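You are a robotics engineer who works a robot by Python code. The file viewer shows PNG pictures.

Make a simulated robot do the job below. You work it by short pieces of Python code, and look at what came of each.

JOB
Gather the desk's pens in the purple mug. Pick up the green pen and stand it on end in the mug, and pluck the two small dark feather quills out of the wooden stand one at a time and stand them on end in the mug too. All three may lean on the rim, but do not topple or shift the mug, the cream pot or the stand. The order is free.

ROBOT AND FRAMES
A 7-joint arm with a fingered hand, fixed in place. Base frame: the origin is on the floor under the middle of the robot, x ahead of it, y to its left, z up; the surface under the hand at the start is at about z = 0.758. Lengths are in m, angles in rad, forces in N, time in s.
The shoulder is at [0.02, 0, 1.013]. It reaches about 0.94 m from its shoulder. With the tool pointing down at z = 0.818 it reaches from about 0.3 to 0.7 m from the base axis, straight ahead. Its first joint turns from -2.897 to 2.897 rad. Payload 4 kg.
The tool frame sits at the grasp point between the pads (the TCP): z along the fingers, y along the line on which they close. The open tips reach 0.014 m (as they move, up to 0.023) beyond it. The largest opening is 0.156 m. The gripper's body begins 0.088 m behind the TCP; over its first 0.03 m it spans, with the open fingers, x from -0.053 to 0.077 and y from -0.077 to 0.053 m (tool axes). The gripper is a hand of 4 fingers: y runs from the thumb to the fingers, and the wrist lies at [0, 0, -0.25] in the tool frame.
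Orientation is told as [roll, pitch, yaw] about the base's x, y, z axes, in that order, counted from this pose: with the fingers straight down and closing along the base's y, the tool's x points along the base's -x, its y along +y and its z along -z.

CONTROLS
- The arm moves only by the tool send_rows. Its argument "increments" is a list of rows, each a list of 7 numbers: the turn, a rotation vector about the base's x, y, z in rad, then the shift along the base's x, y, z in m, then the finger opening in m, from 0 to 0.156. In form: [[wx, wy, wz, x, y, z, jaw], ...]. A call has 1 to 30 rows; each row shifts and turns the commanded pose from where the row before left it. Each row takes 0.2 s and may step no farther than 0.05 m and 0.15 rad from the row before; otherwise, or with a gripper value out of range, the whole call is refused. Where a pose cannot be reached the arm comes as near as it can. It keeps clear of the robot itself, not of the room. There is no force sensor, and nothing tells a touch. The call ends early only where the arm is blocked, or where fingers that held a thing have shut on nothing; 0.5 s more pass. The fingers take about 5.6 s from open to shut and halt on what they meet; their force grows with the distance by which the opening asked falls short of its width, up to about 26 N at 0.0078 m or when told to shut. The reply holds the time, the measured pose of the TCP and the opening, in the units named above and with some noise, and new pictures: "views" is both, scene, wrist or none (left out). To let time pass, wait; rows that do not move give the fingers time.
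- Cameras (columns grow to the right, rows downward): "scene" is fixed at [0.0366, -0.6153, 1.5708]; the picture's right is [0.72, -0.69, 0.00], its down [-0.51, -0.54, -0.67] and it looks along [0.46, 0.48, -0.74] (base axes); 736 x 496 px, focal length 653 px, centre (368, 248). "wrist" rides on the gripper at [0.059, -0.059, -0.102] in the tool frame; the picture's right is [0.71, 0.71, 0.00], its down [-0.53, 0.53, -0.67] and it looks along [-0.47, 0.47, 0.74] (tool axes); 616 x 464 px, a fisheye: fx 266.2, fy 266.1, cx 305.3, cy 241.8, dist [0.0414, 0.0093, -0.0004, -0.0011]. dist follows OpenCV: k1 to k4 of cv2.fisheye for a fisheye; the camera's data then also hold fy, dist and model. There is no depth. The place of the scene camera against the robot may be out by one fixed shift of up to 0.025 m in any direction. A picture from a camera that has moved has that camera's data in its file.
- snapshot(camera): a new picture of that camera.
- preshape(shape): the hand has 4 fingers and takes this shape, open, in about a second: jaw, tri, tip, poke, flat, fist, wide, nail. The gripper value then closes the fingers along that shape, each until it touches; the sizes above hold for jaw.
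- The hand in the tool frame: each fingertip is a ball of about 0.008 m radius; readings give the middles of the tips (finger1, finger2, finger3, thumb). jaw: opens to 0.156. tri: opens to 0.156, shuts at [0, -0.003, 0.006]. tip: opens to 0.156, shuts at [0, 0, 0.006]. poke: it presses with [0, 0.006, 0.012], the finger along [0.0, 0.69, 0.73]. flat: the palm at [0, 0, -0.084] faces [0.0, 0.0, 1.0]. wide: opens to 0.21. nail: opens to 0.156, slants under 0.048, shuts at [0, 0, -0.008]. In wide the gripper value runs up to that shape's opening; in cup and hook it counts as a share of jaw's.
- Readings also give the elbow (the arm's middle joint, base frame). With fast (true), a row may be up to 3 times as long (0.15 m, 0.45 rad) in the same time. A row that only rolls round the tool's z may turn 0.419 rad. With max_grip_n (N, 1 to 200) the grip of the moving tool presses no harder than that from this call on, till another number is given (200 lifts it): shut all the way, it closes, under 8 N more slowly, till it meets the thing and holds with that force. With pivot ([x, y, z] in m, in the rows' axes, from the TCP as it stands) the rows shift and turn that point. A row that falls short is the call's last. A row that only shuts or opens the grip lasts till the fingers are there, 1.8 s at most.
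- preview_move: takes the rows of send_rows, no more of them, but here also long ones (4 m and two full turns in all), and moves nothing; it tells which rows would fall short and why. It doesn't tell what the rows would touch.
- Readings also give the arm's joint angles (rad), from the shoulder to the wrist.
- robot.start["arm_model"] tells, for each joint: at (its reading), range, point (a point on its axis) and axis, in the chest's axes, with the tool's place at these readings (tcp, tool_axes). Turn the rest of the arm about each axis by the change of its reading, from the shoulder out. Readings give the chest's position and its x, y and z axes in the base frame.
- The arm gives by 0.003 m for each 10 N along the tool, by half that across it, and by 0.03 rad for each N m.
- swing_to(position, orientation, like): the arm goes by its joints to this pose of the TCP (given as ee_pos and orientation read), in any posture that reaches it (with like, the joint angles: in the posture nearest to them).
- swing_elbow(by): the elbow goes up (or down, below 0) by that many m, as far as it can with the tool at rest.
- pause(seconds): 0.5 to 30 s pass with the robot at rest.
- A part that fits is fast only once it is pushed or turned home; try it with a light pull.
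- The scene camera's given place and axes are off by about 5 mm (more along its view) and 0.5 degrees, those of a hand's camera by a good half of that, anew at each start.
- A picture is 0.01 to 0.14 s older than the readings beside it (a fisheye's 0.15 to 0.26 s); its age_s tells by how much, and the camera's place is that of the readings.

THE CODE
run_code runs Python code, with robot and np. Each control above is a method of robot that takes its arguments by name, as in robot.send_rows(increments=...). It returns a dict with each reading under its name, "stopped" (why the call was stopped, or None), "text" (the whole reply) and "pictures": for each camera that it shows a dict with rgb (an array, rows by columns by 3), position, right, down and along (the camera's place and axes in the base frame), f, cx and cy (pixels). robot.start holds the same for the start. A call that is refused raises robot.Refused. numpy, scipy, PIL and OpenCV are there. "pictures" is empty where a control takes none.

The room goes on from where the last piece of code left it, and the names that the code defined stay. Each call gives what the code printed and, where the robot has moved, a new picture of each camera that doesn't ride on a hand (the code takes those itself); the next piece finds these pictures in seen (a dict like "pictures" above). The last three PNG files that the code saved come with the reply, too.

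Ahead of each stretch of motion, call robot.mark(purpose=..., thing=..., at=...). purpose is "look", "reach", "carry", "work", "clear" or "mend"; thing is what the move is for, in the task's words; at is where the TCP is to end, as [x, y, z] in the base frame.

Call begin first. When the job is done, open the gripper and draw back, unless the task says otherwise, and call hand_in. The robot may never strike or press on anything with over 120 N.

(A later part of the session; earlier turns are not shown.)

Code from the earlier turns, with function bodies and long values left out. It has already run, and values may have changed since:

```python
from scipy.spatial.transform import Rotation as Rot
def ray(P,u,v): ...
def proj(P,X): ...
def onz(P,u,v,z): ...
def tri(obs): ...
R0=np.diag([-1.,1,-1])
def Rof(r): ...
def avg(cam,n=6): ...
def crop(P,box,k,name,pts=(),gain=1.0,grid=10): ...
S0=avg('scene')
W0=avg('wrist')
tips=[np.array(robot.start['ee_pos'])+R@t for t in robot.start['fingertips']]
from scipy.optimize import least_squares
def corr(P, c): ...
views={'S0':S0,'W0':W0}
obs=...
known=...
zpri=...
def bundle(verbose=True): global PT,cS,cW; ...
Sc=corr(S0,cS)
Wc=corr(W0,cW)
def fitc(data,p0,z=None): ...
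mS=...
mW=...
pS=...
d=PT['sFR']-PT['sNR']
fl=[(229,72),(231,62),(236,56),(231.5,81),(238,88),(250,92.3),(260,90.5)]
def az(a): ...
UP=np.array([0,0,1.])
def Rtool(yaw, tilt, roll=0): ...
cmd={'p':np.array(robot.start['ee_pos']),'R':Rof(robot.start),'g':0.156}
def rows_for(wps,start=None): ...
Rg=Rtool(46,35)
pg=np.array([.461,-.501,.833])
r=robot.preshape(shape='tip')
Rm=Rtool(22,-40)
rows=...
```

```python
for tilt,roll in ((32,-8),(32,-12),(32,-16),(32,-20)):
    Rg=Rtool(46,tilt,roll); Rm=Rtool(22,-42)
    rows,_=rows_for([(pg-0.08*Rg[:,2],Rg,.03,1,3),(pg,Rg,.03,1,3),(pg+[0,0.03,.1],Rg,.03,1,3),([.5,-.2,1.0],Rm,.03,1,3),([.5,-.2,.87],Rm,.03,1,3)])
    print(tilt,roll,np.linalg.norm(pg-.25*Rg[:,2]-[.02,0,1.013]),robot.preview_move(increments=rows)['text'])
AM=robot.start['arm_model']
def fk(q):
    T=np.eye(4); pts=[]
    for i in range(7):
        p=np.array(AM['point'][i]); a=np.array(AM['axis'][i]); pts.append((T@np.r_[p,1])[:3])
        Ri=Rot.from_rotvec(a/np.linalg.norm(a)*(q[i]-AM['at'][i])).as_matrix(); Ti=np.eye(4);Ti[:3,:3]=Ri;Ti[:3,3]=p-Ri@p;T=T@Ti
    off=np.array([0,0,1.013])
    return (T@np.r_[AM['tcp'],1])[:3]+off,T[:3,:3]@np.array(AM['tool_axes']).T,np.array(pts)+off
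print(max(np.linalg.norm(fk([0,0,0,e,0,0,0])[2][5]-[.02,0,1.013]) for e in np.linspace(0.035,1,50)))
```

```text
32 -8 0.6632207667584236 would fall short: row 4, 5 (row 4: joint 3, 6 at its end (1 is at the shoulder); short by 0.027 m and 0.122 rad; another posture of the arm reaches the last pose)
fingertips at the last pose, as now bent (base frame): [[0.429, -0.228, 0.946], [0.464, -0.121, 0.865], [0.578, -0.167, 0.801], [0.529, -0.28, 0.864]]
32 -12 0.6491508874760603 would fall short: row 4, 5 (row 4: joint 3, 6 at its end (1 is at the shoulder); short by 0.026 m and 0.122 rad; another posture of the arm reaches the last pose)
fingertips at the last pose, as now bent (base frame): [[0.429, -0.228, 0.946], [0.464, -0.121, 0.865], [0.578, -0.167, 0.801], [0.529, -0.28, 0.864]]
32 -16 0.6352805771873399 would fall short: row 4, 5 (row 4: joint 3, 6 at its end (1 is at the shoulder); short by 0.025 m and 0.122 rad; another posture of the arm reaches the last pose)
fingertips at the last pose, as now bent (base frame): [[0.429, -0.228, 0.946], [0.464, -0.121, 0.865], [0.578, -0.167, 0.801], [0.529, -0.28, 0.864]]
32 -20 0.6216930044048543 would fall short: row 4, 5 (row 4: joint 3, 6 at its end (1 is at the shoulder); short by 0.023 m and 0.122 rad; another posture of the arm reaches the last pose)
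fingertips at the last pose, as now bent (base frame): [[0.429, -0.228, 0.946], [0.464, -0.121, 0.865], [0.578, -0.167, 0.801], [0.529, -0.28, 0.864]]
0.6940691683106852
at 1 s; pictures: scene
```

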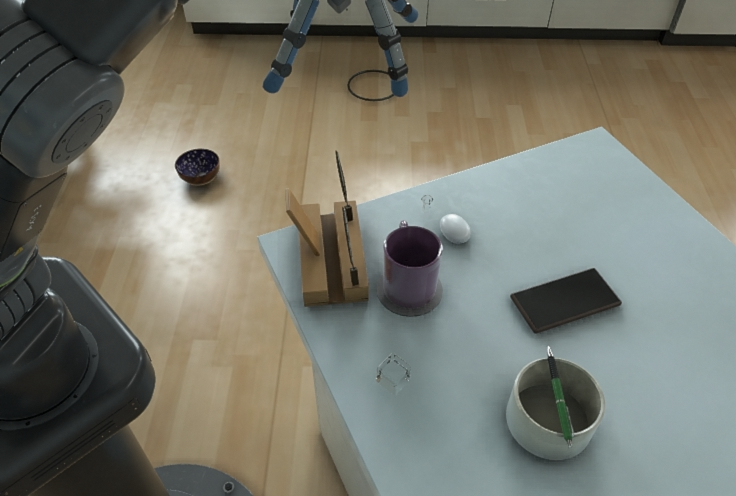

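```python
from scipy.interpolate import PchipInterpolator
from scipy.ndimage import gaussian_filter1d
last=r
def path(wps,n,g,smooth=0.04,start=None):
    """wps: list of (p,R); eased, corner-rounded rows"""
    c=start or cmd
    ps=[c['p']]+[np.array(w[0],float) for w in wps]; Rs=[c['R']]+[w[1] for w in wps]
    L=[0]
    for i in range(1,len(ps)): L.append(L[-1]+max(np.linalg.norm(ps[i]-ps[i-1]),0.3*Rot.from_matrix(Rs[i]@Rs[i-1].T).magnitude(),1e-6))
    L=np.array(L)/L[-1]; u=np.linspace(0,1,401)
    from scipy.spatial.transform import Slerp
    Pp=np.array([np.interp(u,L,np.array(ps)[:,k]) for k in range(3)]).T
    Wv=(Slerp(L,Rot.from_matrix(Rs))(u)*Rot.from_matrix(Rs[0]).inv()).as_rotvec()
    D=np.c_[Pp,Wv]
    if len(wps)>1 and smooth>0:
        E=np.r_[2*D[0]-D[:0:-1],D,2*D[-1]-D[-2::-1]]; D=gaussian_filter1d(E,smooth*400,axis=0)[400:801]
    v=np.minimum(1,np.minimum(np.arange(n)+.7,np.arange(n)[::-1]+.7)/max(1,n*.25)); s=np.r_[0,np.cumsum(v)]/v.sum()
    Q=np.array([np.interp(s,u,D[:,k]) for k in range(6)]).T
    rows=[]
    for i in range(n):
        w=(Rot.from_rotvec(Q[i+1,3:])*Rot.from_rotvec(Q[i,3:]).inv()).as_rotvec()
        rows.append([float(x) for x in (*w,*(Q[i+1,:3]-Q[i,:3]),g[i] if np.ndim(g) else g)])
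    return rows,{'p':ps[-1],'R':Rs[-1],'g':rows[-1][6]},Q
def go(wps,n,g,smooth=0.04,**kw):
    global cmd,last
    rows,c,Q=path(wps,n,g,smooth)
    pv=robot.preview_move(increments=rows)['text']
    if 'would fall short: row' in pv: print('NOT MOVED',pv); return
    last=robot.send_rows(increments=rows,**kw); cmd=c
    print(last['text'],last['stopped']); print('err',np.array(last['ee_pos'])-c['p'],Rot.from_matrix(Rof(last)@c['R'].T).as_rotvec())
    return last
def grip(g,n=1,**kw):
    global last
    last=robot.send_rows(increments=[[0,0,0,0,0,0,g]]*n,**kw); cmd['g']=g; print(last['text'],last['stopped'])
cmd={'p':np.array([0.4719,-0.1064,1.1533]),'R':R0.copy(),'g':.156}
aB=PT['Btip']-PT['Bsock'];aB/=np.linalg.norm(aB)
RB=Rtool(53,-22,-6); print(RB[:,2],aB)
robot.mark(purpose='reach',thing='far feather quill',at=(PT['Btip']-0.02*aB).tolist())
go([(PT['Btip']+0.04*aB,RB)],17,0.04)
W1=avg('wrist');S1=avg('scene')
crop(W1,(0,0,616,464),2,'a.png',gain=1.3,grid=50)
crop(corr(W1,cW),(230,90,390,270),6,'b.png',[PT['Btip'],PT['Bsock']],gain=1.5)
```

```text
[-0.148  -0.3575 -0.9221] [0.0779 0.3259 0.9422]
clock: 4.8
ee_pos: [0.5377, 0.0074, 0.9489]
orientation: [-0.114, 0.385, 0.882]
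finger_gap: 0.0394
shape: tip
fingertips: [[0.1146, -0.0001, -0.0117], [-0.0005, 0.0279, 0.0063], [-0.1141, -0.0001, -0.0107], [0.0001, -0.0277, 0.0065]]
joint angles: [-2.62, -0.918, -1.918, 1.34, 2.089, -1.794, 1.312]
elbow: [0.2669, -0.0993, 1.2018]
joints allow a turn about the tool's z of: [1.745, -4.363]
chest position: [0.0002, -0.0004, 1.0124]
chest axes: [[1.0, 0.0, 0.0], [0.0, 1.0, 0.0], [0.0, 0.0, 1.0]] None
err [ 0.0009  0.0019 -0.0021] [-0.0032  0.0013 -0.0004]
at 5 s; pictures: scene, a.png, b.png
```

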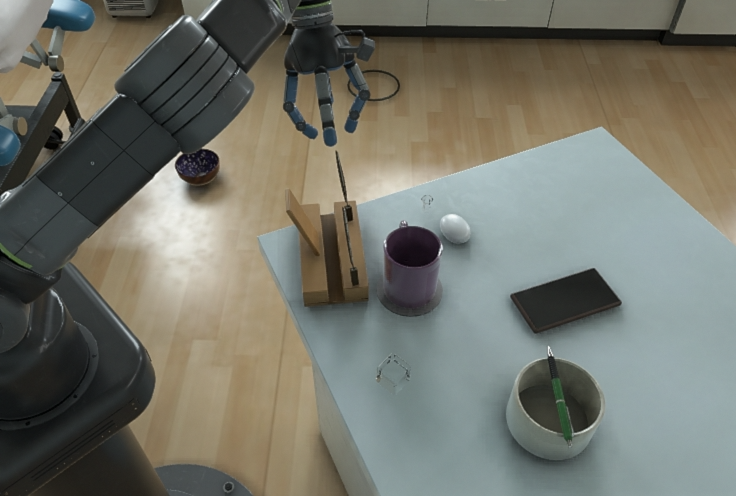

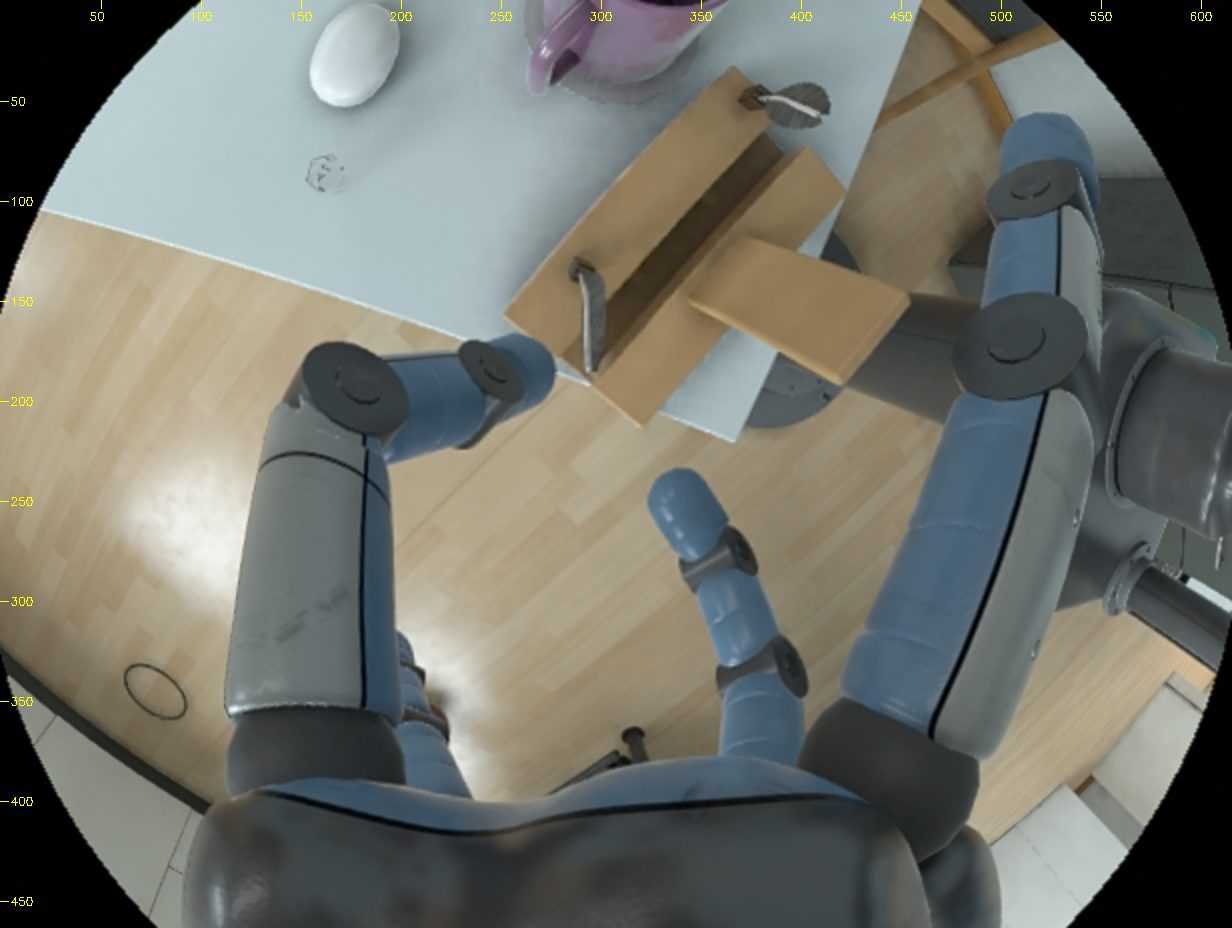

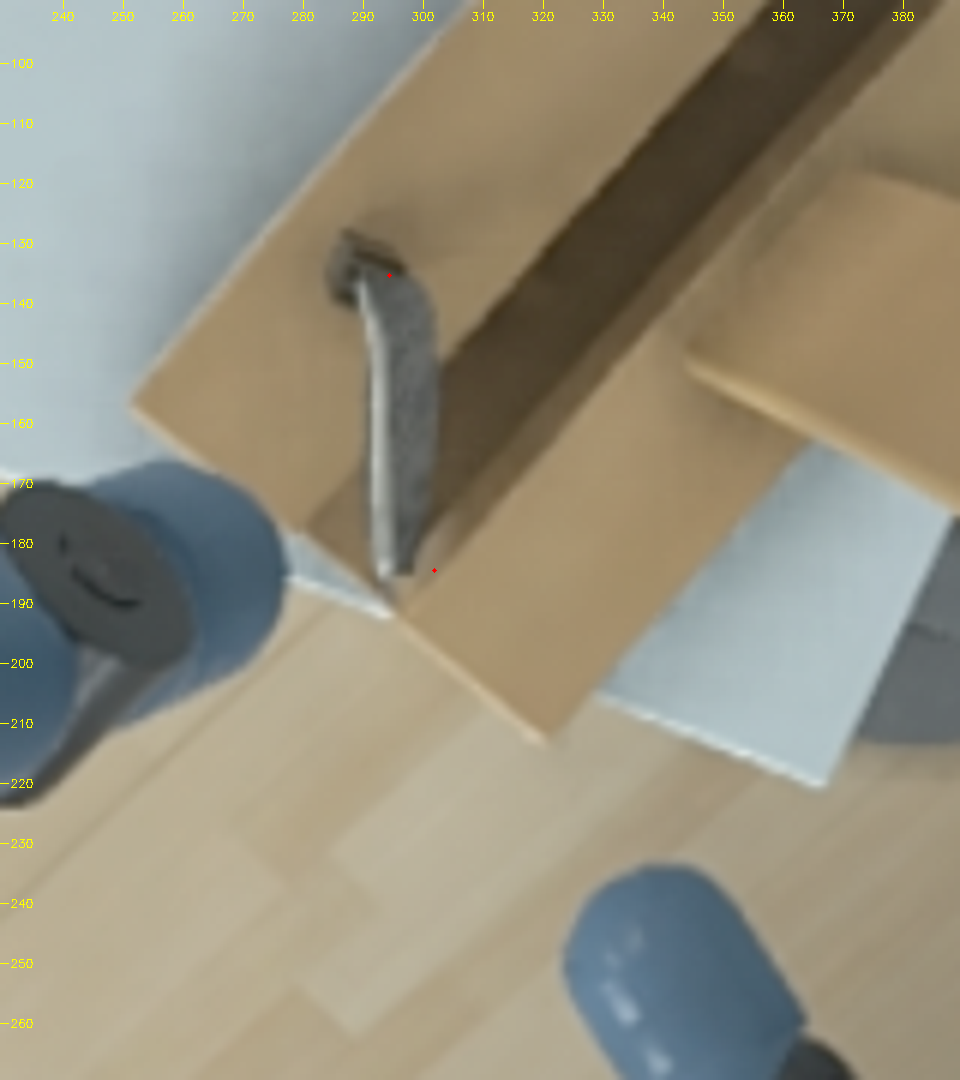

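```python
def tipsof(r): 
    R=Rof(r); return [np.array(r['ee_pos'])+R@t for t in r['fingertips']]
r1=last; t1=tipsof(r1)
print(W1['position'], np.array(r1['ee_pos'])+Rof(r1)@[.059,-.059,-.102], R0.T@(W0['position']-robot.start['ee_pos']), Rof(r1).T@(W1['position']-r1['ee_pos']))
crop(corr(W1,cW),(350,20,440,110),11,'a.png',list(PT.values()),gain=1.5)
crop(corr(W1,cW),(270,115,320,200),12,'b.png',list(PT.values()),gain=1.5)
crop(corr(S1,cS),(285,90,375,170),11,'c.png',t1,gain=1.5)
```

```text
[ 0.5646 -0.0332  1.0717] [ 0.565  -0.0334  1.0712] [ 0.0613 -0.0585 -0.1023] [ 0.0593 -0.0586 -0.1025]
at 5 s; pictures: a.png, b.png, c.png
```

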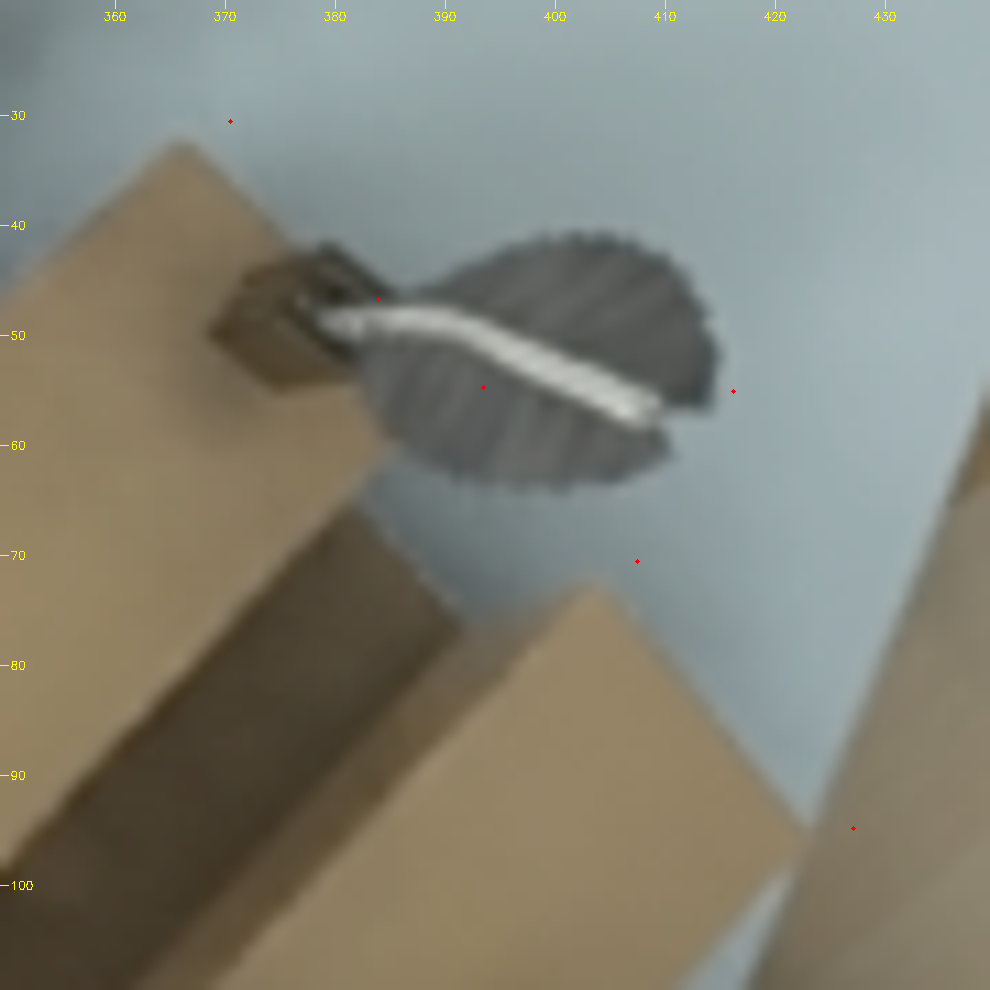

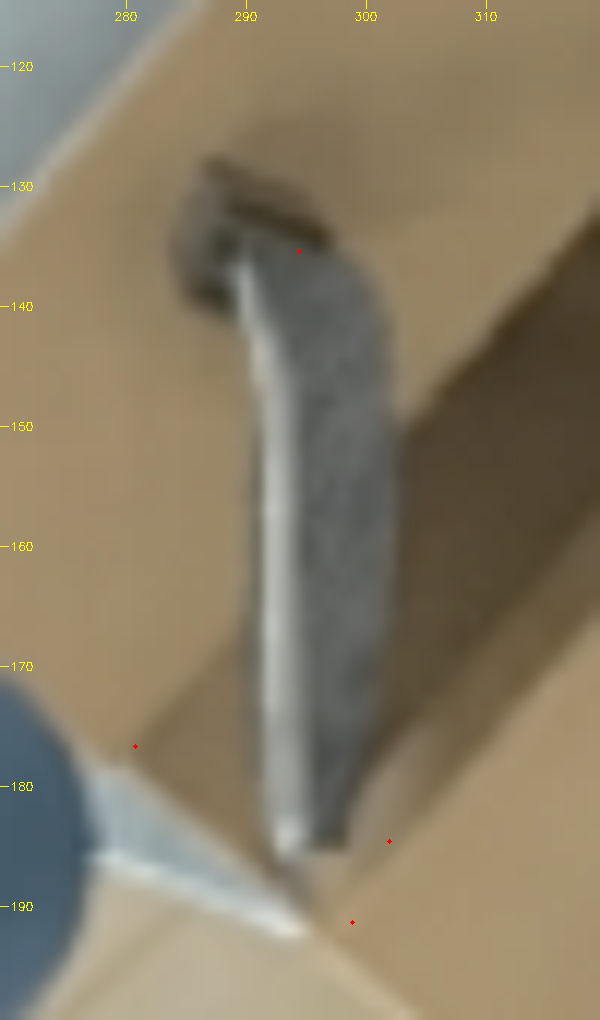

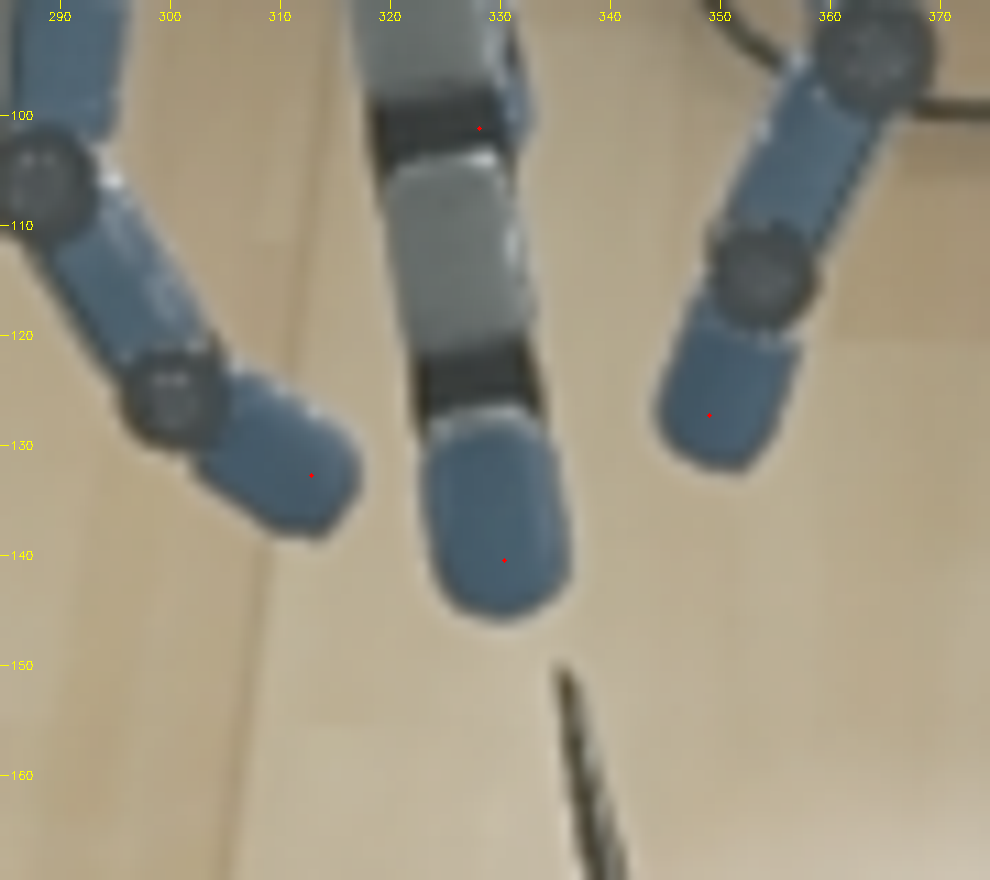

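```python
views['W1']=W1;views['S1']=S1
for n,uv in {'sNR':(366,32),'sNRi':(389.7,56.5),'sNLi':(403.5,72),'sNL':(423.3,95.5),'sFR':(251,157),'sFLi':(294.7,192),'tab1':(366.5,221),'ring':(77.3,345.3),'egg':(177,27),'Atip':(410.5,58),'Btip':(295,186.5),'Asock':(380,47.5),'Bsock':(290.5,136)}.items():
    if n!='sNRi': obs[n]['W1']=uv
obs['sFL']={'W0':(355.5,153.3),'W1':(320.3,213.7)}
known+=[('S1',t1[0],(330,139.5),.8),('S1',t1[1],(311.5,132.5),.8),('S1',t1[3],(350,126.7),.8),('W1',t1[1],(339.5,250),1.5),('W1',t1[3],(258,186),2)]
def bundle(verbose=True):
    global cS,cW,PT,V
    names=list(obs); wv=[k for k in views if k[0]=='W']; m=12+6*len(wv)
    X0=[tri([(views[v],*uv) for v,uv in obs[n].items()])[0] for n in names]
    def cams(p): return {k:(corr(P,p[:6]) if k[0]=='S' else corr(P,p[6:12]+p[12+6*wv.index(k):18+6*wv.index(k)])) for k,P in views.items()}
    def f(p):
        V=cams(p)
        r=list(p[:3]/0.015)+list(p[3:6]/0.008)+list(p[6:9]/0.003)+list(p[9:12]/0.005)+list(p[12:m]/np.tile([.0012]*3+[.003]*3,len(wv)))
        for v,X,uv,s in known: r+=list((proj(V[v],X)-uv)/s)
        for i,n in enumerate(names):
            X=p[m+3*i:m+3+3*i]
            for v,uv in obs[n].items(): r+=list((proj(V[v],X)-uv)/0.6)
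            if n in zpri: r.append((X[2]-zpri[n][0])/zpri[n][1])
        return np.array(r)
    s=least_squares(f,np.r_[np.zeros(m),np.ravel(X0)],loss='soft_l1',f_scale=2,x_scale=0.01)
    cS,cW=s.x[:6],s.x[6:12]; PT={n:s.x[m+3*i:m+3+3*i] for i,n in enumerate(names)}; V=cams(s.x)
    print(cS,cW,s.cost,'\n',s.x[12:m].reshape(-1,6))
    if verbose:
        for n in names: print(n,PT[n],[(v,(proj(V[v],PT[n])-uv).round(1).tolist()) for v,uv in obs[n].items()])
        print([(v,(proj(V[v],X)-uv).round(1).tolist()) for v,X,uv,s_ in known])
bundle()
for P,rr in ((W0,robot.start),(W1,r1),(robot.start['pictures']['wrist'],robot.start)):
    R=Rof(rr);print(R.T@(P['position']-rr['ee_pos']),R.T@P['right'],R.T@P['along'])
print([robot.snapshot(camera='wrist')['pictures']['wrist']['position'] for i in range(3)])
print(fk(r1['joint angles'])[0],r1['ee_pos'])
```

```text
[-0.0134  0.0048  0.0021 -0.0058  0.0054 -0.0022] [ 0.001   0.0009  0.0008 -0.0007 -0.0032  0.0038] 19.882117112752972 
 [[-0.0009  0.0004  0.0012  0.0002  0.0009 -0.0003]
 [ 0.0011 -0.0003 -0.001  -0.0004 -0.0021  0.0017]]
sNR [ 0.4516 -0.1678  0.792 ] [('S0', [0.2, 0.2]), ('W0', [-0.1, 0.4]), ('W1', [0.3, 0.1])]
sNRi [ 0.4216 -0.146   0.7937] [('S0', [0.0, -0.0]), ('W0', [0.0, -0.0])]
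sNLi [ 0.402  -0.1315  0.7914] [('S0', [0.4, 0.2]), ('W0', [0.5, 0.4]), ('W1', [0.1, -0.2])]
sNL [ 0.3726 -0.1091  0.7924] [('S0', [0.0, 0.2]), ('W0', [-0.2, 0.2]), ('W1', [0.2, 0.1])]
sFR [ 0.5646 -0.0175  0.7896] [('S0', [-0.3, 0.0]), ('W0', [0.2, 0.1]), ('W1', [-0.2, -0.3])]
sFRi [0.5354 0.0038 0.7905] [('S0', [0.1, 0.0]), ('W0', [0.1, -0.0])]
sFLi [0.5157 0.019  0.7889] [('S0', [0.2, 0.2]), ('W0', [-0.4, 0.1]), ('W1', [0.2, 0.3])]
board [ 0.4066 -0.0459  0.8951] [('S0', [-0.2, -0.1]), ('W0', [-0.2, -0.0])]
Atip [ 0.4628 -0.103   0.9059] [('S0', [-0.1, 0.0]), ('W0', [0.5, 0.1]), ('W1', [-0.1, -0.3])]
Btip [ 0.5358 -0.0067  0.9099] [('S0', [0.2, 0.1]), ('W0', [-0.1, 0.0]), ('W1', [0.1, 0.1])]
Asock [ 0.4451 -0.1425  0.8165] [('S0', [-0.0, 0.0]), ('W0', [-0.4, 0.1]), ('W1', [0.2, 0.2])]
Bsock [ 0.5281 -0.0399  0.8178] [('S0', [0.3, 0.0]), ('W0', [-0.6, -0.1]), ('W1', [0.3, 0.4])]
tab1 [0.4105 0.0595 0.7559] [('S0', [-0.1, -0.7]), ('W0', [-0.2, -0.6]), ('W1', [0.1, 0.0])]
ph1 [ 0.6173 -0.3159  0.7638] [('S0', [0.2, -0.4]), ('W0', [0.2, -0.4])]
ph2 [ 0.7546 -0.3747  0.7658] [('S0', [-0.1, 0.0]), ('W0', [-0.1, 0.1])]
ph3 [ 0.7257 -0.4414  0.7668] [('S0', [-0.2, 0.3]), ('W0', [-0.3, 0.4])]
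ph4 [ 0.5888 -0.3829  0.7654] [('S0', [0.2, -0.2]), ('W0', [0.2, -0.2])]
ring [1.6286 1.0278 0.0029] [('S0', [-0.0, 0.1]), ('W0', [0.4, -0.7]), ('W1', [-0.6, 0.3])]
egg [ 0.6565 -0.165   0.7669] [('S0', [-0.1, 0.2]), ('W0', [0.6, -0.0]), ('W1', [-0.3, -0.3])]
sFL [0.4849 0.0425 0.7884] [('W0', [0.3, 0.2]), ('W1', [-0.1, -0.2])]
[('S0', [-0.0, -0.1]), ('S0', [-0.1, 0.0]), ('S0', [-0.8, 0.0]), ('W0', [-0.1, 0.4]), ('W0', [0.7, -0.7]), ('W0', [-0.6, 0.1]), ('W0', [-0.3, -0.3]), ('S1', [0.1, 0.4]), ('S1', [0.9, -0.6]), ('S1', [-1.5, -0.1]), ('W1', [-3.0, -2.0]), ('W1', [1.9, 1.3])]
[ 0.0612 -0.0586 -0.1023] [0.7077 0.7065 0.0001] [-0.4722  0.4727  0.7441]
[ 0.0593 -0.0586 -0.1025] [ 0.7061  0.7082 -0.0004] [-0.4725  0.4714  0.7446]
[ 0.0612 -0.0586 -0.1023] [0.7077 0.7065 0.0001] [-0.4722  0.4727  0.7441]
[array([ 0.5646, -0.0332,  1.0717]), array([ 0.5646, -0.0332,  1.0717]), array([ 0.5646, -0.0332,  1.0717])]
[0.5372 0.0068 0.9493] [0.5377, 0.0074, 0.9489]
at 5 s; pictures: none, as the robot has not moved
```

```python
def desc(d):
    L=np.linalg.norm(d);d=d/L; return 'len %.4f along %.1f lateral %.1f'%(L,np.degrees(np.arctan2(d@az(53),d[2])),np.degrees(np.arcsin(d@az(143))))
Ab=tri([(V['S0'],355.2,284.8),(V['W0'],297.7,58.3)]);At=tri([(V['S0'],353.5,269.8),(V['W0'],299.5,64.7),(V['W1'],382.7,44.1)])
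Bb=tri([(V['S0'],349.7,220.5),(V['W0'],306.3,135.3)]);Bt=tri([(V['S0'],348,207.3),(V['W0'],308.7,142.5),(V['W1'],292.7,132.5)])
print(Ab,At,desc(At[0]-Ab[0]));print(Bb,Bt,desc(Bt[0]-Bb[0]))
for c in ('S0','W0'):
    print(c,desc(At[0]-onz(V[c],*{'S0':(355.2,284.8),'W0':(297.7,58.3)}[c],.792)),desc(Bt[0]-onz(V[c],*{'S0':(349.7,220.5),'W0':(306.3,135.3)}[c],.791)))
print('W1 A far edge',desc(onz(V['W1'],378,50.1,.815)-onz(V['W1'],371.7,52.3,.7915)))
for n in 'AB': print(desc(PT[n+'tip']-PT[n+'sock']))
def onplane(P,u,v,p0,nrm):
    o,d=ray(P,u,v); return o+d*((p0-o)@nrm)/(d@nrm)
for n,l in (('A',[(380,48.7),(390,48.5),(399,52.5),(408,57),(403,41),(414,49),(414,57),(411,61),(398,64),(387,61),(382,53),(388,46)]),('B',[(289.5,137),(292.3,146),(292.7,160),(292.5,172),(293.7,184),(302,141),(303,156),(301.5,171),(298.5,185),(295,190)])):
    a=PT[n+'tip']-PT[n+'sock'];a/=np.linalg.norm(a); nr=np.cross(a,V['W0']['position']-PT[n+'sock']);nr/=np.linalg.norm(nr); wd=np.cross(nr,a)
    print(n,'normal',nr,np.degrees(np.arctan2(nr[1],nr[0])))
    for uv in l:
        X=onplane(V['W1'],*uv,PT[n+'sock'],nr)-PT[n+'sock'];print(uv,round(X@a,4),round(X@wd,4))
```

```text
(array([ 0.439 , -0.1531,  0.792 ]), [np.float64(9.91450572461172e-05), np.float64(9.91450572462511e-05)]) (array([ 0.443 , -0.1457,  0.8181]), [np.float64(0.0003305895504857264), np.float64(0.0007955877739787633), np.float64(0.000907437288156917)]) len 0.0274 along 17.7 lateral 2.8
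(array([ 0.5248, -0.0482,  0.7919]), [np.float64(0.0005080229073779933), np.float64(0.0005080229073780639)]) (array([ 0.5259, -0.0431,  0.8179]), [np.float64(0.00026045954147321977), np.float64(0.0006607283288402537), np.float64(0.0008602721501232511)]) len 0.0265 along 10.2 lateral 4.8
S0 len 0.0274 along 17.6 lateral 2.6 len 0.0272 along 7.9 lateral 3.7
W0 len 0.0274 along 17.7 lateral 3.0 len 0.0274 along 9.2 lateral 5.8
W1 A far edge len 0.0243 along 14.8 lateral 1.5
len 0.0992 along 25.2 lateral 5.6
len 0.0982 along 18.7 lateral 8.1
A normal [ 0.8725 -0.4867  0.0426] -29.151456485766747
(380, 48.7) 0.0026 -0.0011
(390, 48.5) 0.0349 0.0022
(399, 52.5) 0.0675 0.0011
(408, 57) 0.0939 -0.0001
(403, 41) 0.0514 0.0128
(414, 49) 0.0911 0.0077
(414, 57) 0.1041 0.0015
(411, 61) 0.1054 -0.0022
(398, 64) 0.0876 -0.0083
(387, 61) 0.0576 -0.01
(382, 53) 0.0229 -0.0048
(388, 46) 0.0218 0.0042
B normal [ 0.8745 -0.4751  0.0979] -28.512811570663477
(289.5, 137) -0.0031 -0.002
(292.3, 146) 0.0282 0.0009
(292.7, 160) 0.0563 -0.0001
(292.5, 172) 0.0749 -0.0015
(293.7, 184) 0.0929 -0.0012
(302, 141) 0.044 0.0131
(303, 156) 0.0713 0.0114
(301.5, 171) 0.0891 0.0077
(298.5, 185) 0.1012 0.0033
(295, 190) 0.1019 -0.0004
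at 5 s; pictures: none, as the robot has not moved
```

```python
cmd['p']=np.array([0.5374,0.0072,0.9492])
aB=PT['Btip']-PT['Bsock'];aB/=np.linalg.norm(aB)
gB=PT['Bsock']+0.079*aB+0.0005*az(57)
RB=Rtool(56,-23,-6.5)
pB=gB-0.006*RB[:,2]
print([pB+RB@t for t in last['fingertips']],PT['Atip'])
robot.mark(purpose='reach',thing='far feather quill',at=pB.tolist())
go([(pB,RB)],6,0.02)
r2=last;t2=tipsof(r2)
W2=avg('wrist');S2=avg('scene')
crop(corr(W2,cW),(230,130,390,290),6,'a.png',[PT['Btip'],PT['Bsock'],gB,t2[1],t2[3]],gain=1.5)
crop(corr(S2,cS),(285,120,385,240),9,'b.png',t2+[gB],gain=1.5)
```

```text
[array([ 0.4738, -0.0907,  0.9525]), array([0.5118, 0.003 , 0.8882]), array([0.5998, 0.0778, 0.8628]), array([ 0.5573, -0.0284,  0.8946])] [ 0.4628 -0.103   0.9059]
clock: 6.5
ee_pos: [0.5354, -0.0108, 0.8967]
orientation: [-0.122, 0.396, 0.929]
finger_gap: 0.0196
shape: tip
fingertips: [[0.1139, -0.0003, -0.011], [0.0008, 0.0172, 0.0056], [-0.1148, 0.0, -0.0108], [0.0007, -0.0176, 0.0061]]
joint angles: [-2.567, -0.969, -1.941, 1.452, 2.018, -1.695, 1.309]
elbow: [0.2737, -0.1201, 1.1866]
joints allow a turn about the tool's z of: [1.745, -4.363]
chest position: [0.0002, -0.0004, 1.0124]
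chest axes: [[1.0, 0.0, 0.0], [0.0, 1.0, 0.0], [0.0, 0.0, 1.0]] None
err [ 0.     -0.0004 -0.0006] [ 0.0028 -0.0008 -0.0008]
at 7 s; pictures: scene, a.png, b.png
```

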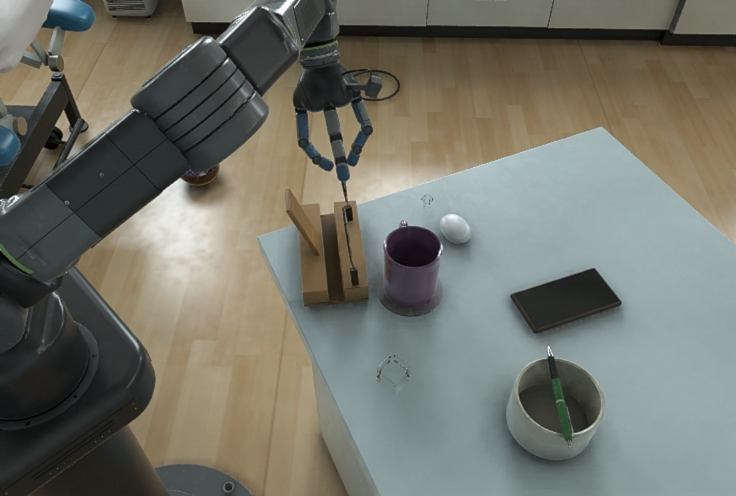

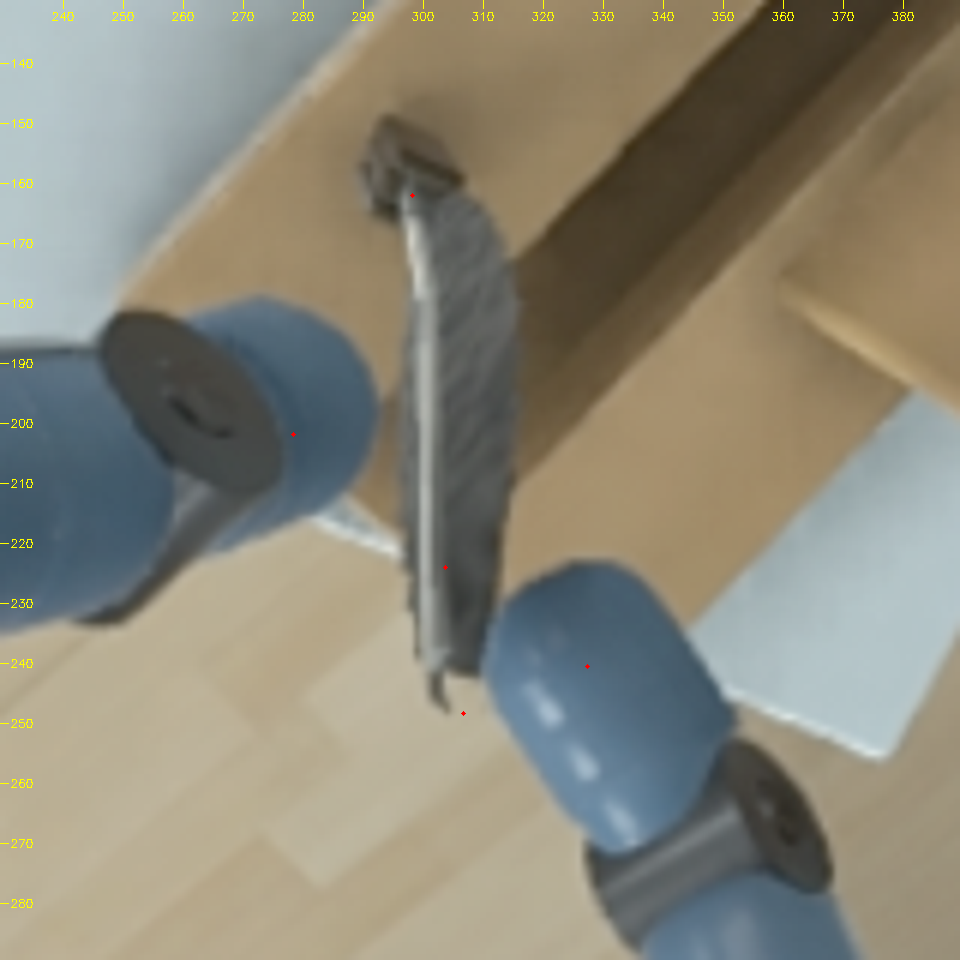

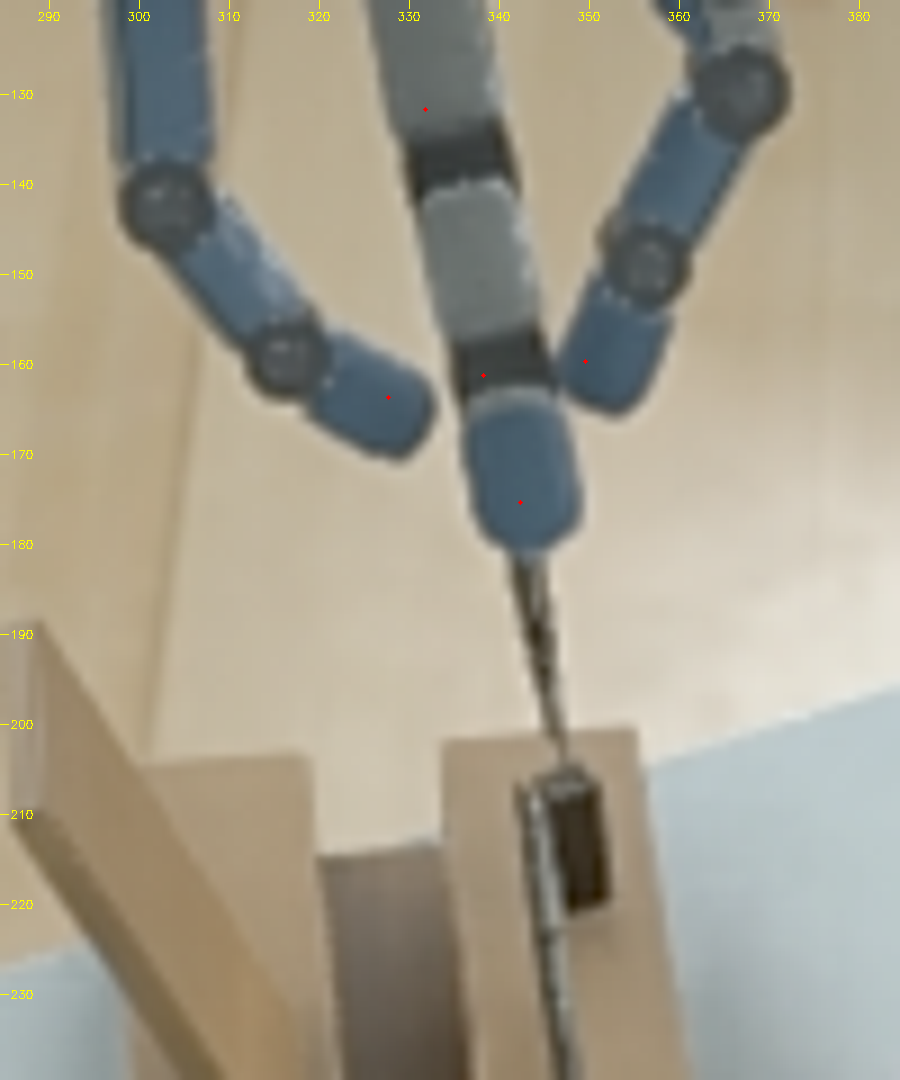

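```python
grip(0.0,max_grip_n=8)
r3=last;t3=tipsof(r3)
W3=avg('wrist');S3=avg('scene')
crop(corr(W3,cW),(230,130,390,290),6,'a.png',[PT['Btip'],PT['Bsock'],gB,t3[1],t3[3]],gain=1.5)
crop(corr(S3,cS),(285,120,385,240),9,'b.png',t3+[gB],gain=1.5)
```

```text
clock: 8.4
ee_pos: [0.5349, -0.0108, 0.8965]
orientation: [-0.12, 0.396, 0.929]
finger_gap: 0.0009
shape: tip
fingertips: [[0.1024, -0.0001, -0.0024], [0.0005, 0.0069, 0.0058], [-0.101, 0.0002, -0.001], [0.0001, -0.0084, 0.0055]]
joint angles: [-2.567, -0.967, -1.941, 1.454, 2.018, -1.695, 1.309]
elbow: [0.2685, -0.1189, 1.188]
joints allow a turn about the tool's z of: [1.745, -4.363]
chest position: [0.0002, -0.0004, 1.0124]
chest axes: [[1.0, 0.0, 0.0], [0.0, 1.0, 0.0], [0.0, 0.0, 1.0]] None
at 8 s; pictures: scene, a.png, b.png
```

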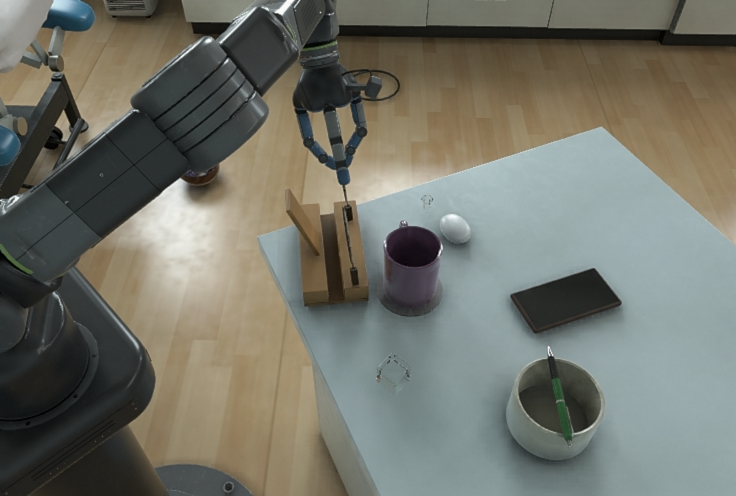

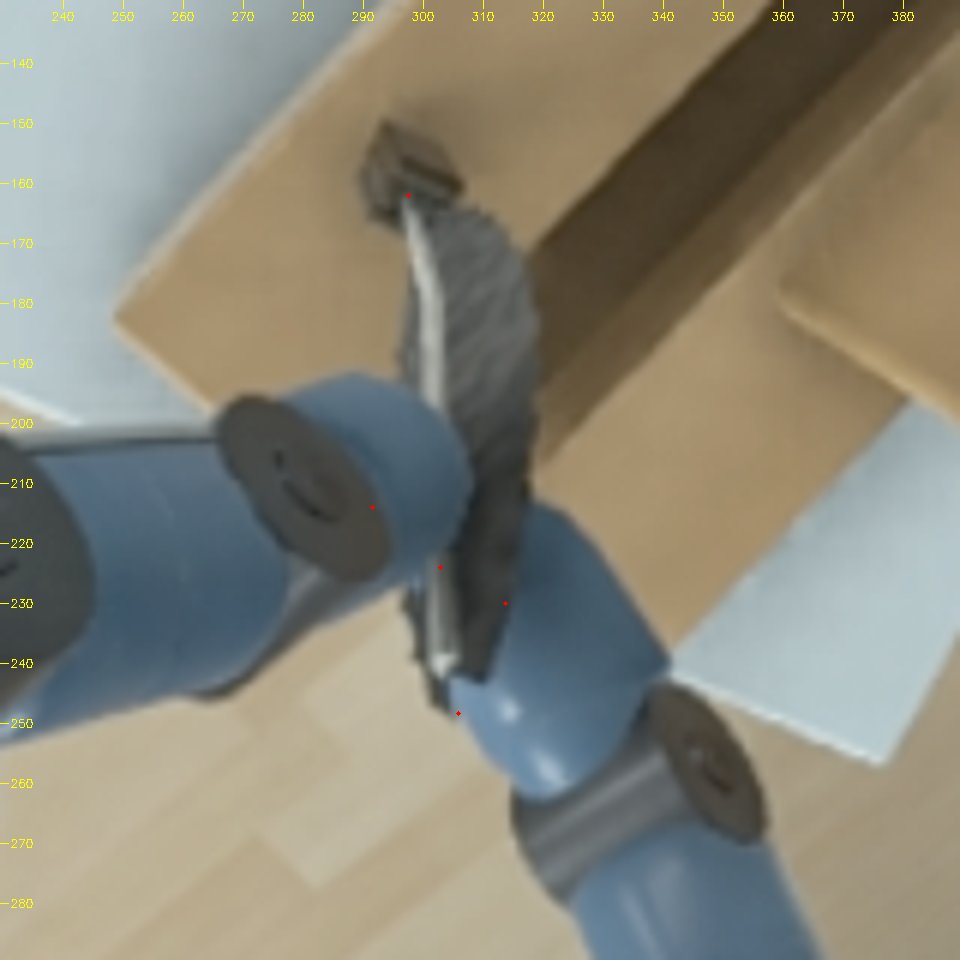

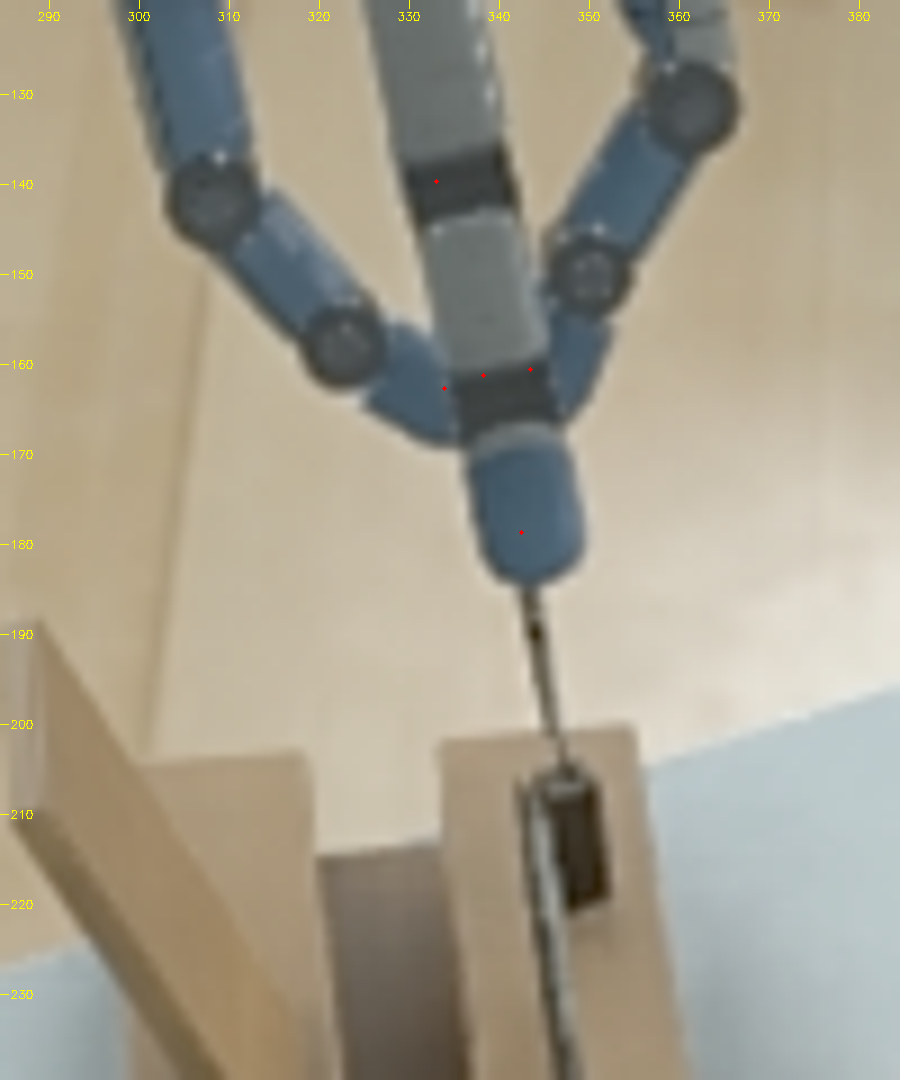

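```python
def axis(al,lat):
    al,lat=np.radians([al,lat]); return np.cos(lat)*(np.sin(al)*az(53)+np.cos(al)*UP)+np.sin(lat)*az(143)
sB=axis(10,4.7)
robot.mark(purpose='work',thing='far feather quill',at=(pB+0.05*sB).tolist())
go([(pB+0.05*sB,RB)],9,0.0)
r4=last;t4=tipsof(r4)
W4=avg('wrist');S4=avg('scene')
crop(corr(W4,cW),(230,110,390,270),6,'a.png',[PT['Bsock'],PT['sFR'],t4[1],t4[3]],gain=1.5)
crop(corr(S4,cS),(285,110,385,240),9,'b.png',t4+[PT['sFR'],PT['sFLi']],gain=1.5)
```

```text
clock: 10.6
ee_pos: [0.5367, -0.002, 0.9468]
orientation: [-0.122, 0.396, 0.929]
finger_gap: 0.001
shape: tip
fingertips: [[0.0899, -0.0002, 0.0048], [0.0005, 0.0069, 0.0058], [-0.0903, -0.0009, 0.0055], [0.0001, -0.0084, 0.0055]]
joint angles: [-2.599, -0.908, -1.918, 1.372, 2.068, -1.775, 1.264]
elbow: [0.2633, -0.1073, 1.2033]
joints allow a turn about the tool's z of: [1.92, -4.363]
chest position: [0.0002, -0.0004, 1.0124]
chest axes: [[1.0, 0.0, 0.0], [0.0, 1.0, 0.0], [0.0, 0.0, 1.0]] None
err [-0.0006 -0.0009  0.0004] [ 0.0028 -0.0008 -0.0008]
at 11 s; pictures: scene, a.png, b.png
```

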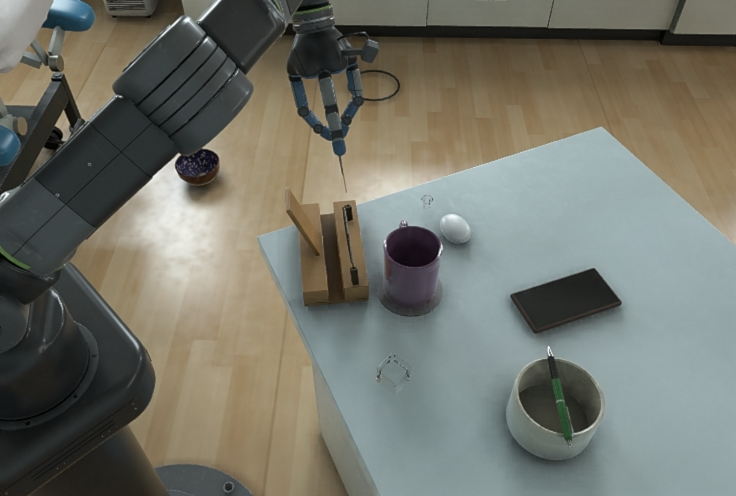

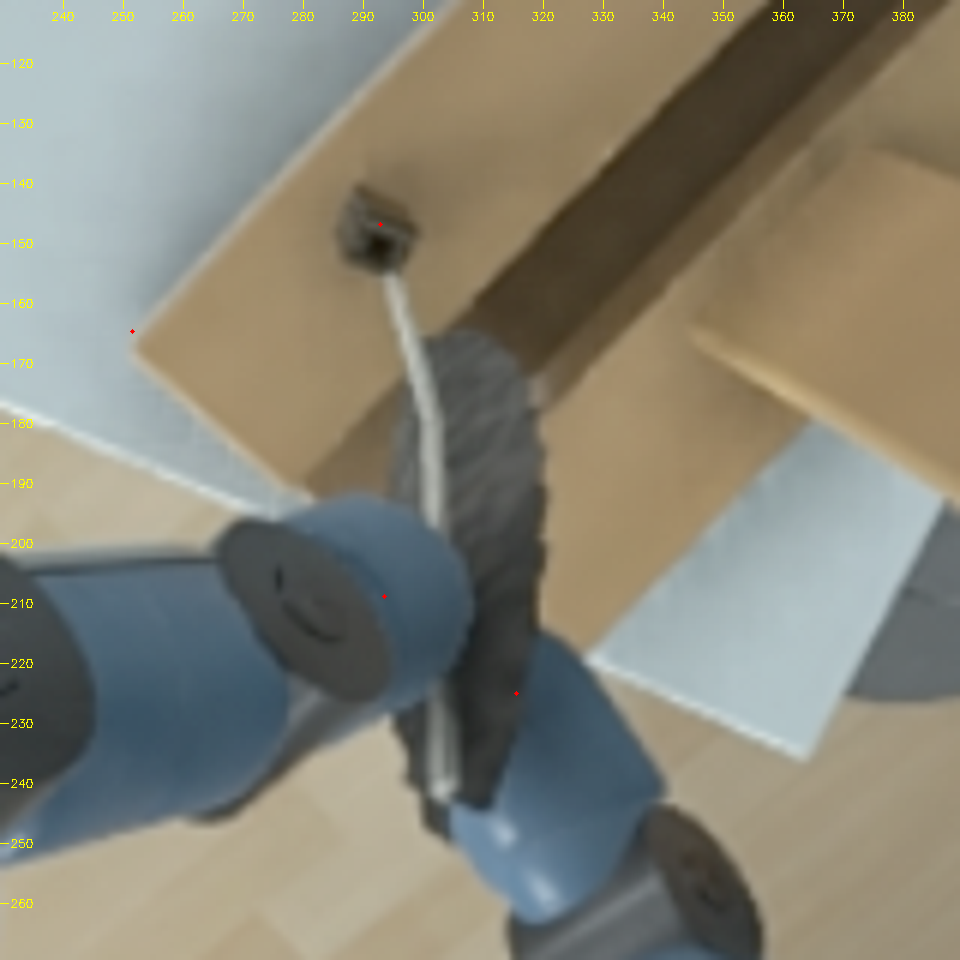

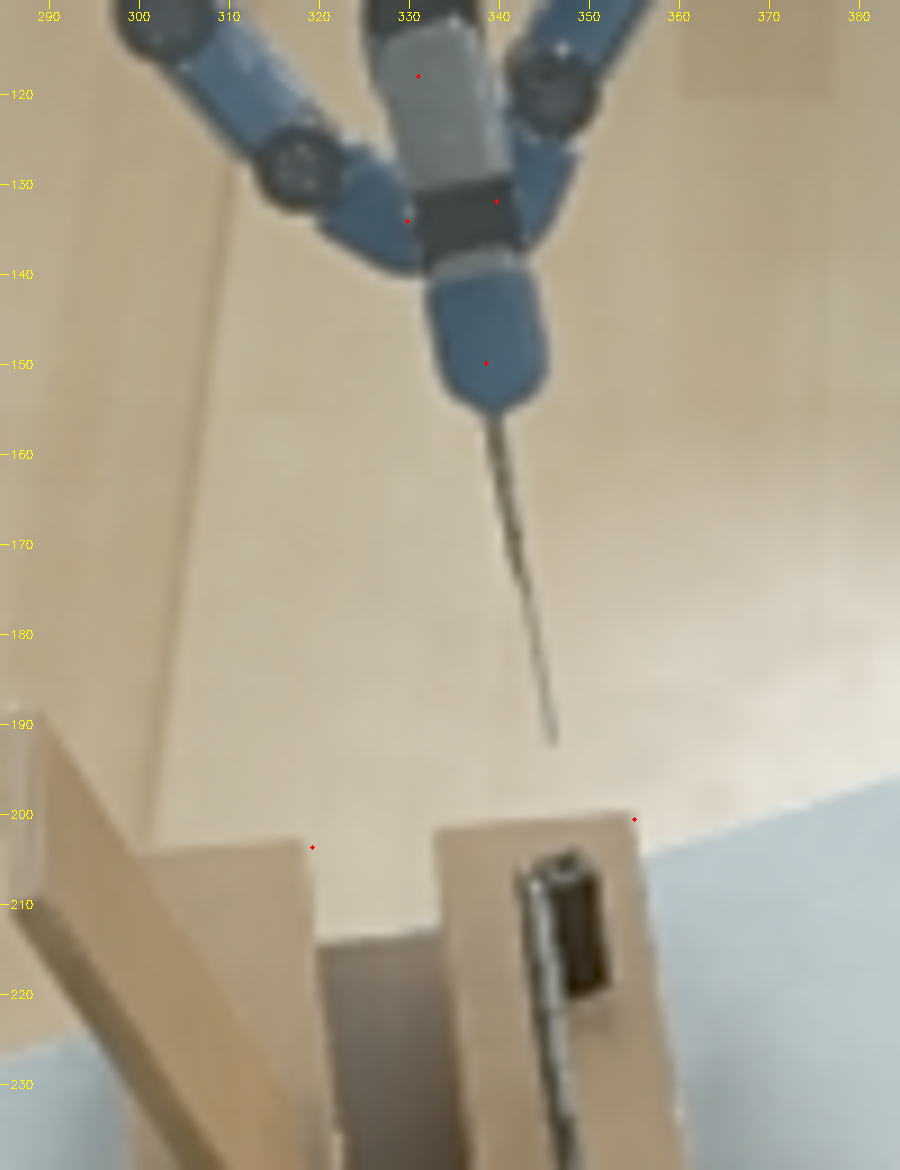

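```python
def refit(P,pairs):
    def f(c):
        Q=corr(P,cW+c); return np.r_[c/([.0012]*3+[.003]*3),np.ravel([(proj(Q,X)-uv)/.7 for X,uv in pairs])]
    s=least_squares(f,np.zeros(6),x_scale=.01); print('refit',s.x,s.fun[6:].round(1)); return corr(P,cW+s.x)
W4c=refit(W4,[(PT['Bsock'],(293,150)),(PT['sFR'],(251.7,167.7)),(PT['tab1'],(364,236))])
ft=tri([(corr(S4,cS),346.2,192.5),(W4c,294.5,155.5)]);print(ft,PT['Bsock']+0.025*sB)
footB=RB.T@(ft[0]-cmd['p']);print(footB)
m=fitc([(V['S0'],mS),(V['W0'],mW)],[.52,-.2,.85,.04]);print(m)
for z in (.756,.76,.765,.77): print(z,fitc([(V['W0'],fl)],[.52,-.2,z,.04],z))
MUG=m[0][:3].copy()
for tilt,roll in ((-18,0),(-20,0),(-22,0)):
    R=Rtool(56,tilt,roll); print(desc(-R@footB))
```

```text
refit [-0.0001 -0.0019 -0.0002  0.0035 -0.0008  0.0004] [ 0.2 -0.3  0.1 -0.4 -0.6 -0.4]
(array([ 0.53  , -0.035 ,  0.8428]), [np.float64(0.0002084709142384956), np.float64(0.00020847091423846972)]) [ 0.529  -0.0352  0.8423]
[-0.0111 -0.0011  0.1087]
(array([ 0.5133, -0.1964,  0.8579,  0.0423]), np.float64(0.0006240516604132311))
0.756 (array([ 0.5137, -0.1971,  0.756 ,  0.0385]), np.float64(0.00034064266249499934))
0.76 (array([ 0.5129, -0.1969,  0.76  ,  0.0382]), np.float64(0.0003379122876125383))
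0.765 (array([ 0.5119, -0.1965,  0.7649,  0.0378]), np.float64(0.00033449931835306953))
0.77 (array([ 0.5109, -0.1962,  0.7552,  0.0374]), np.float64(0.0003310863495212916))
len 0.1093 along 12.1 lateral 1.2
len 0.1093 along 14.1 lateral 1.3
len 0.1093 along 16.1 lateral 1.4
at 11 s; pictures: none, as the robot has not moved
```

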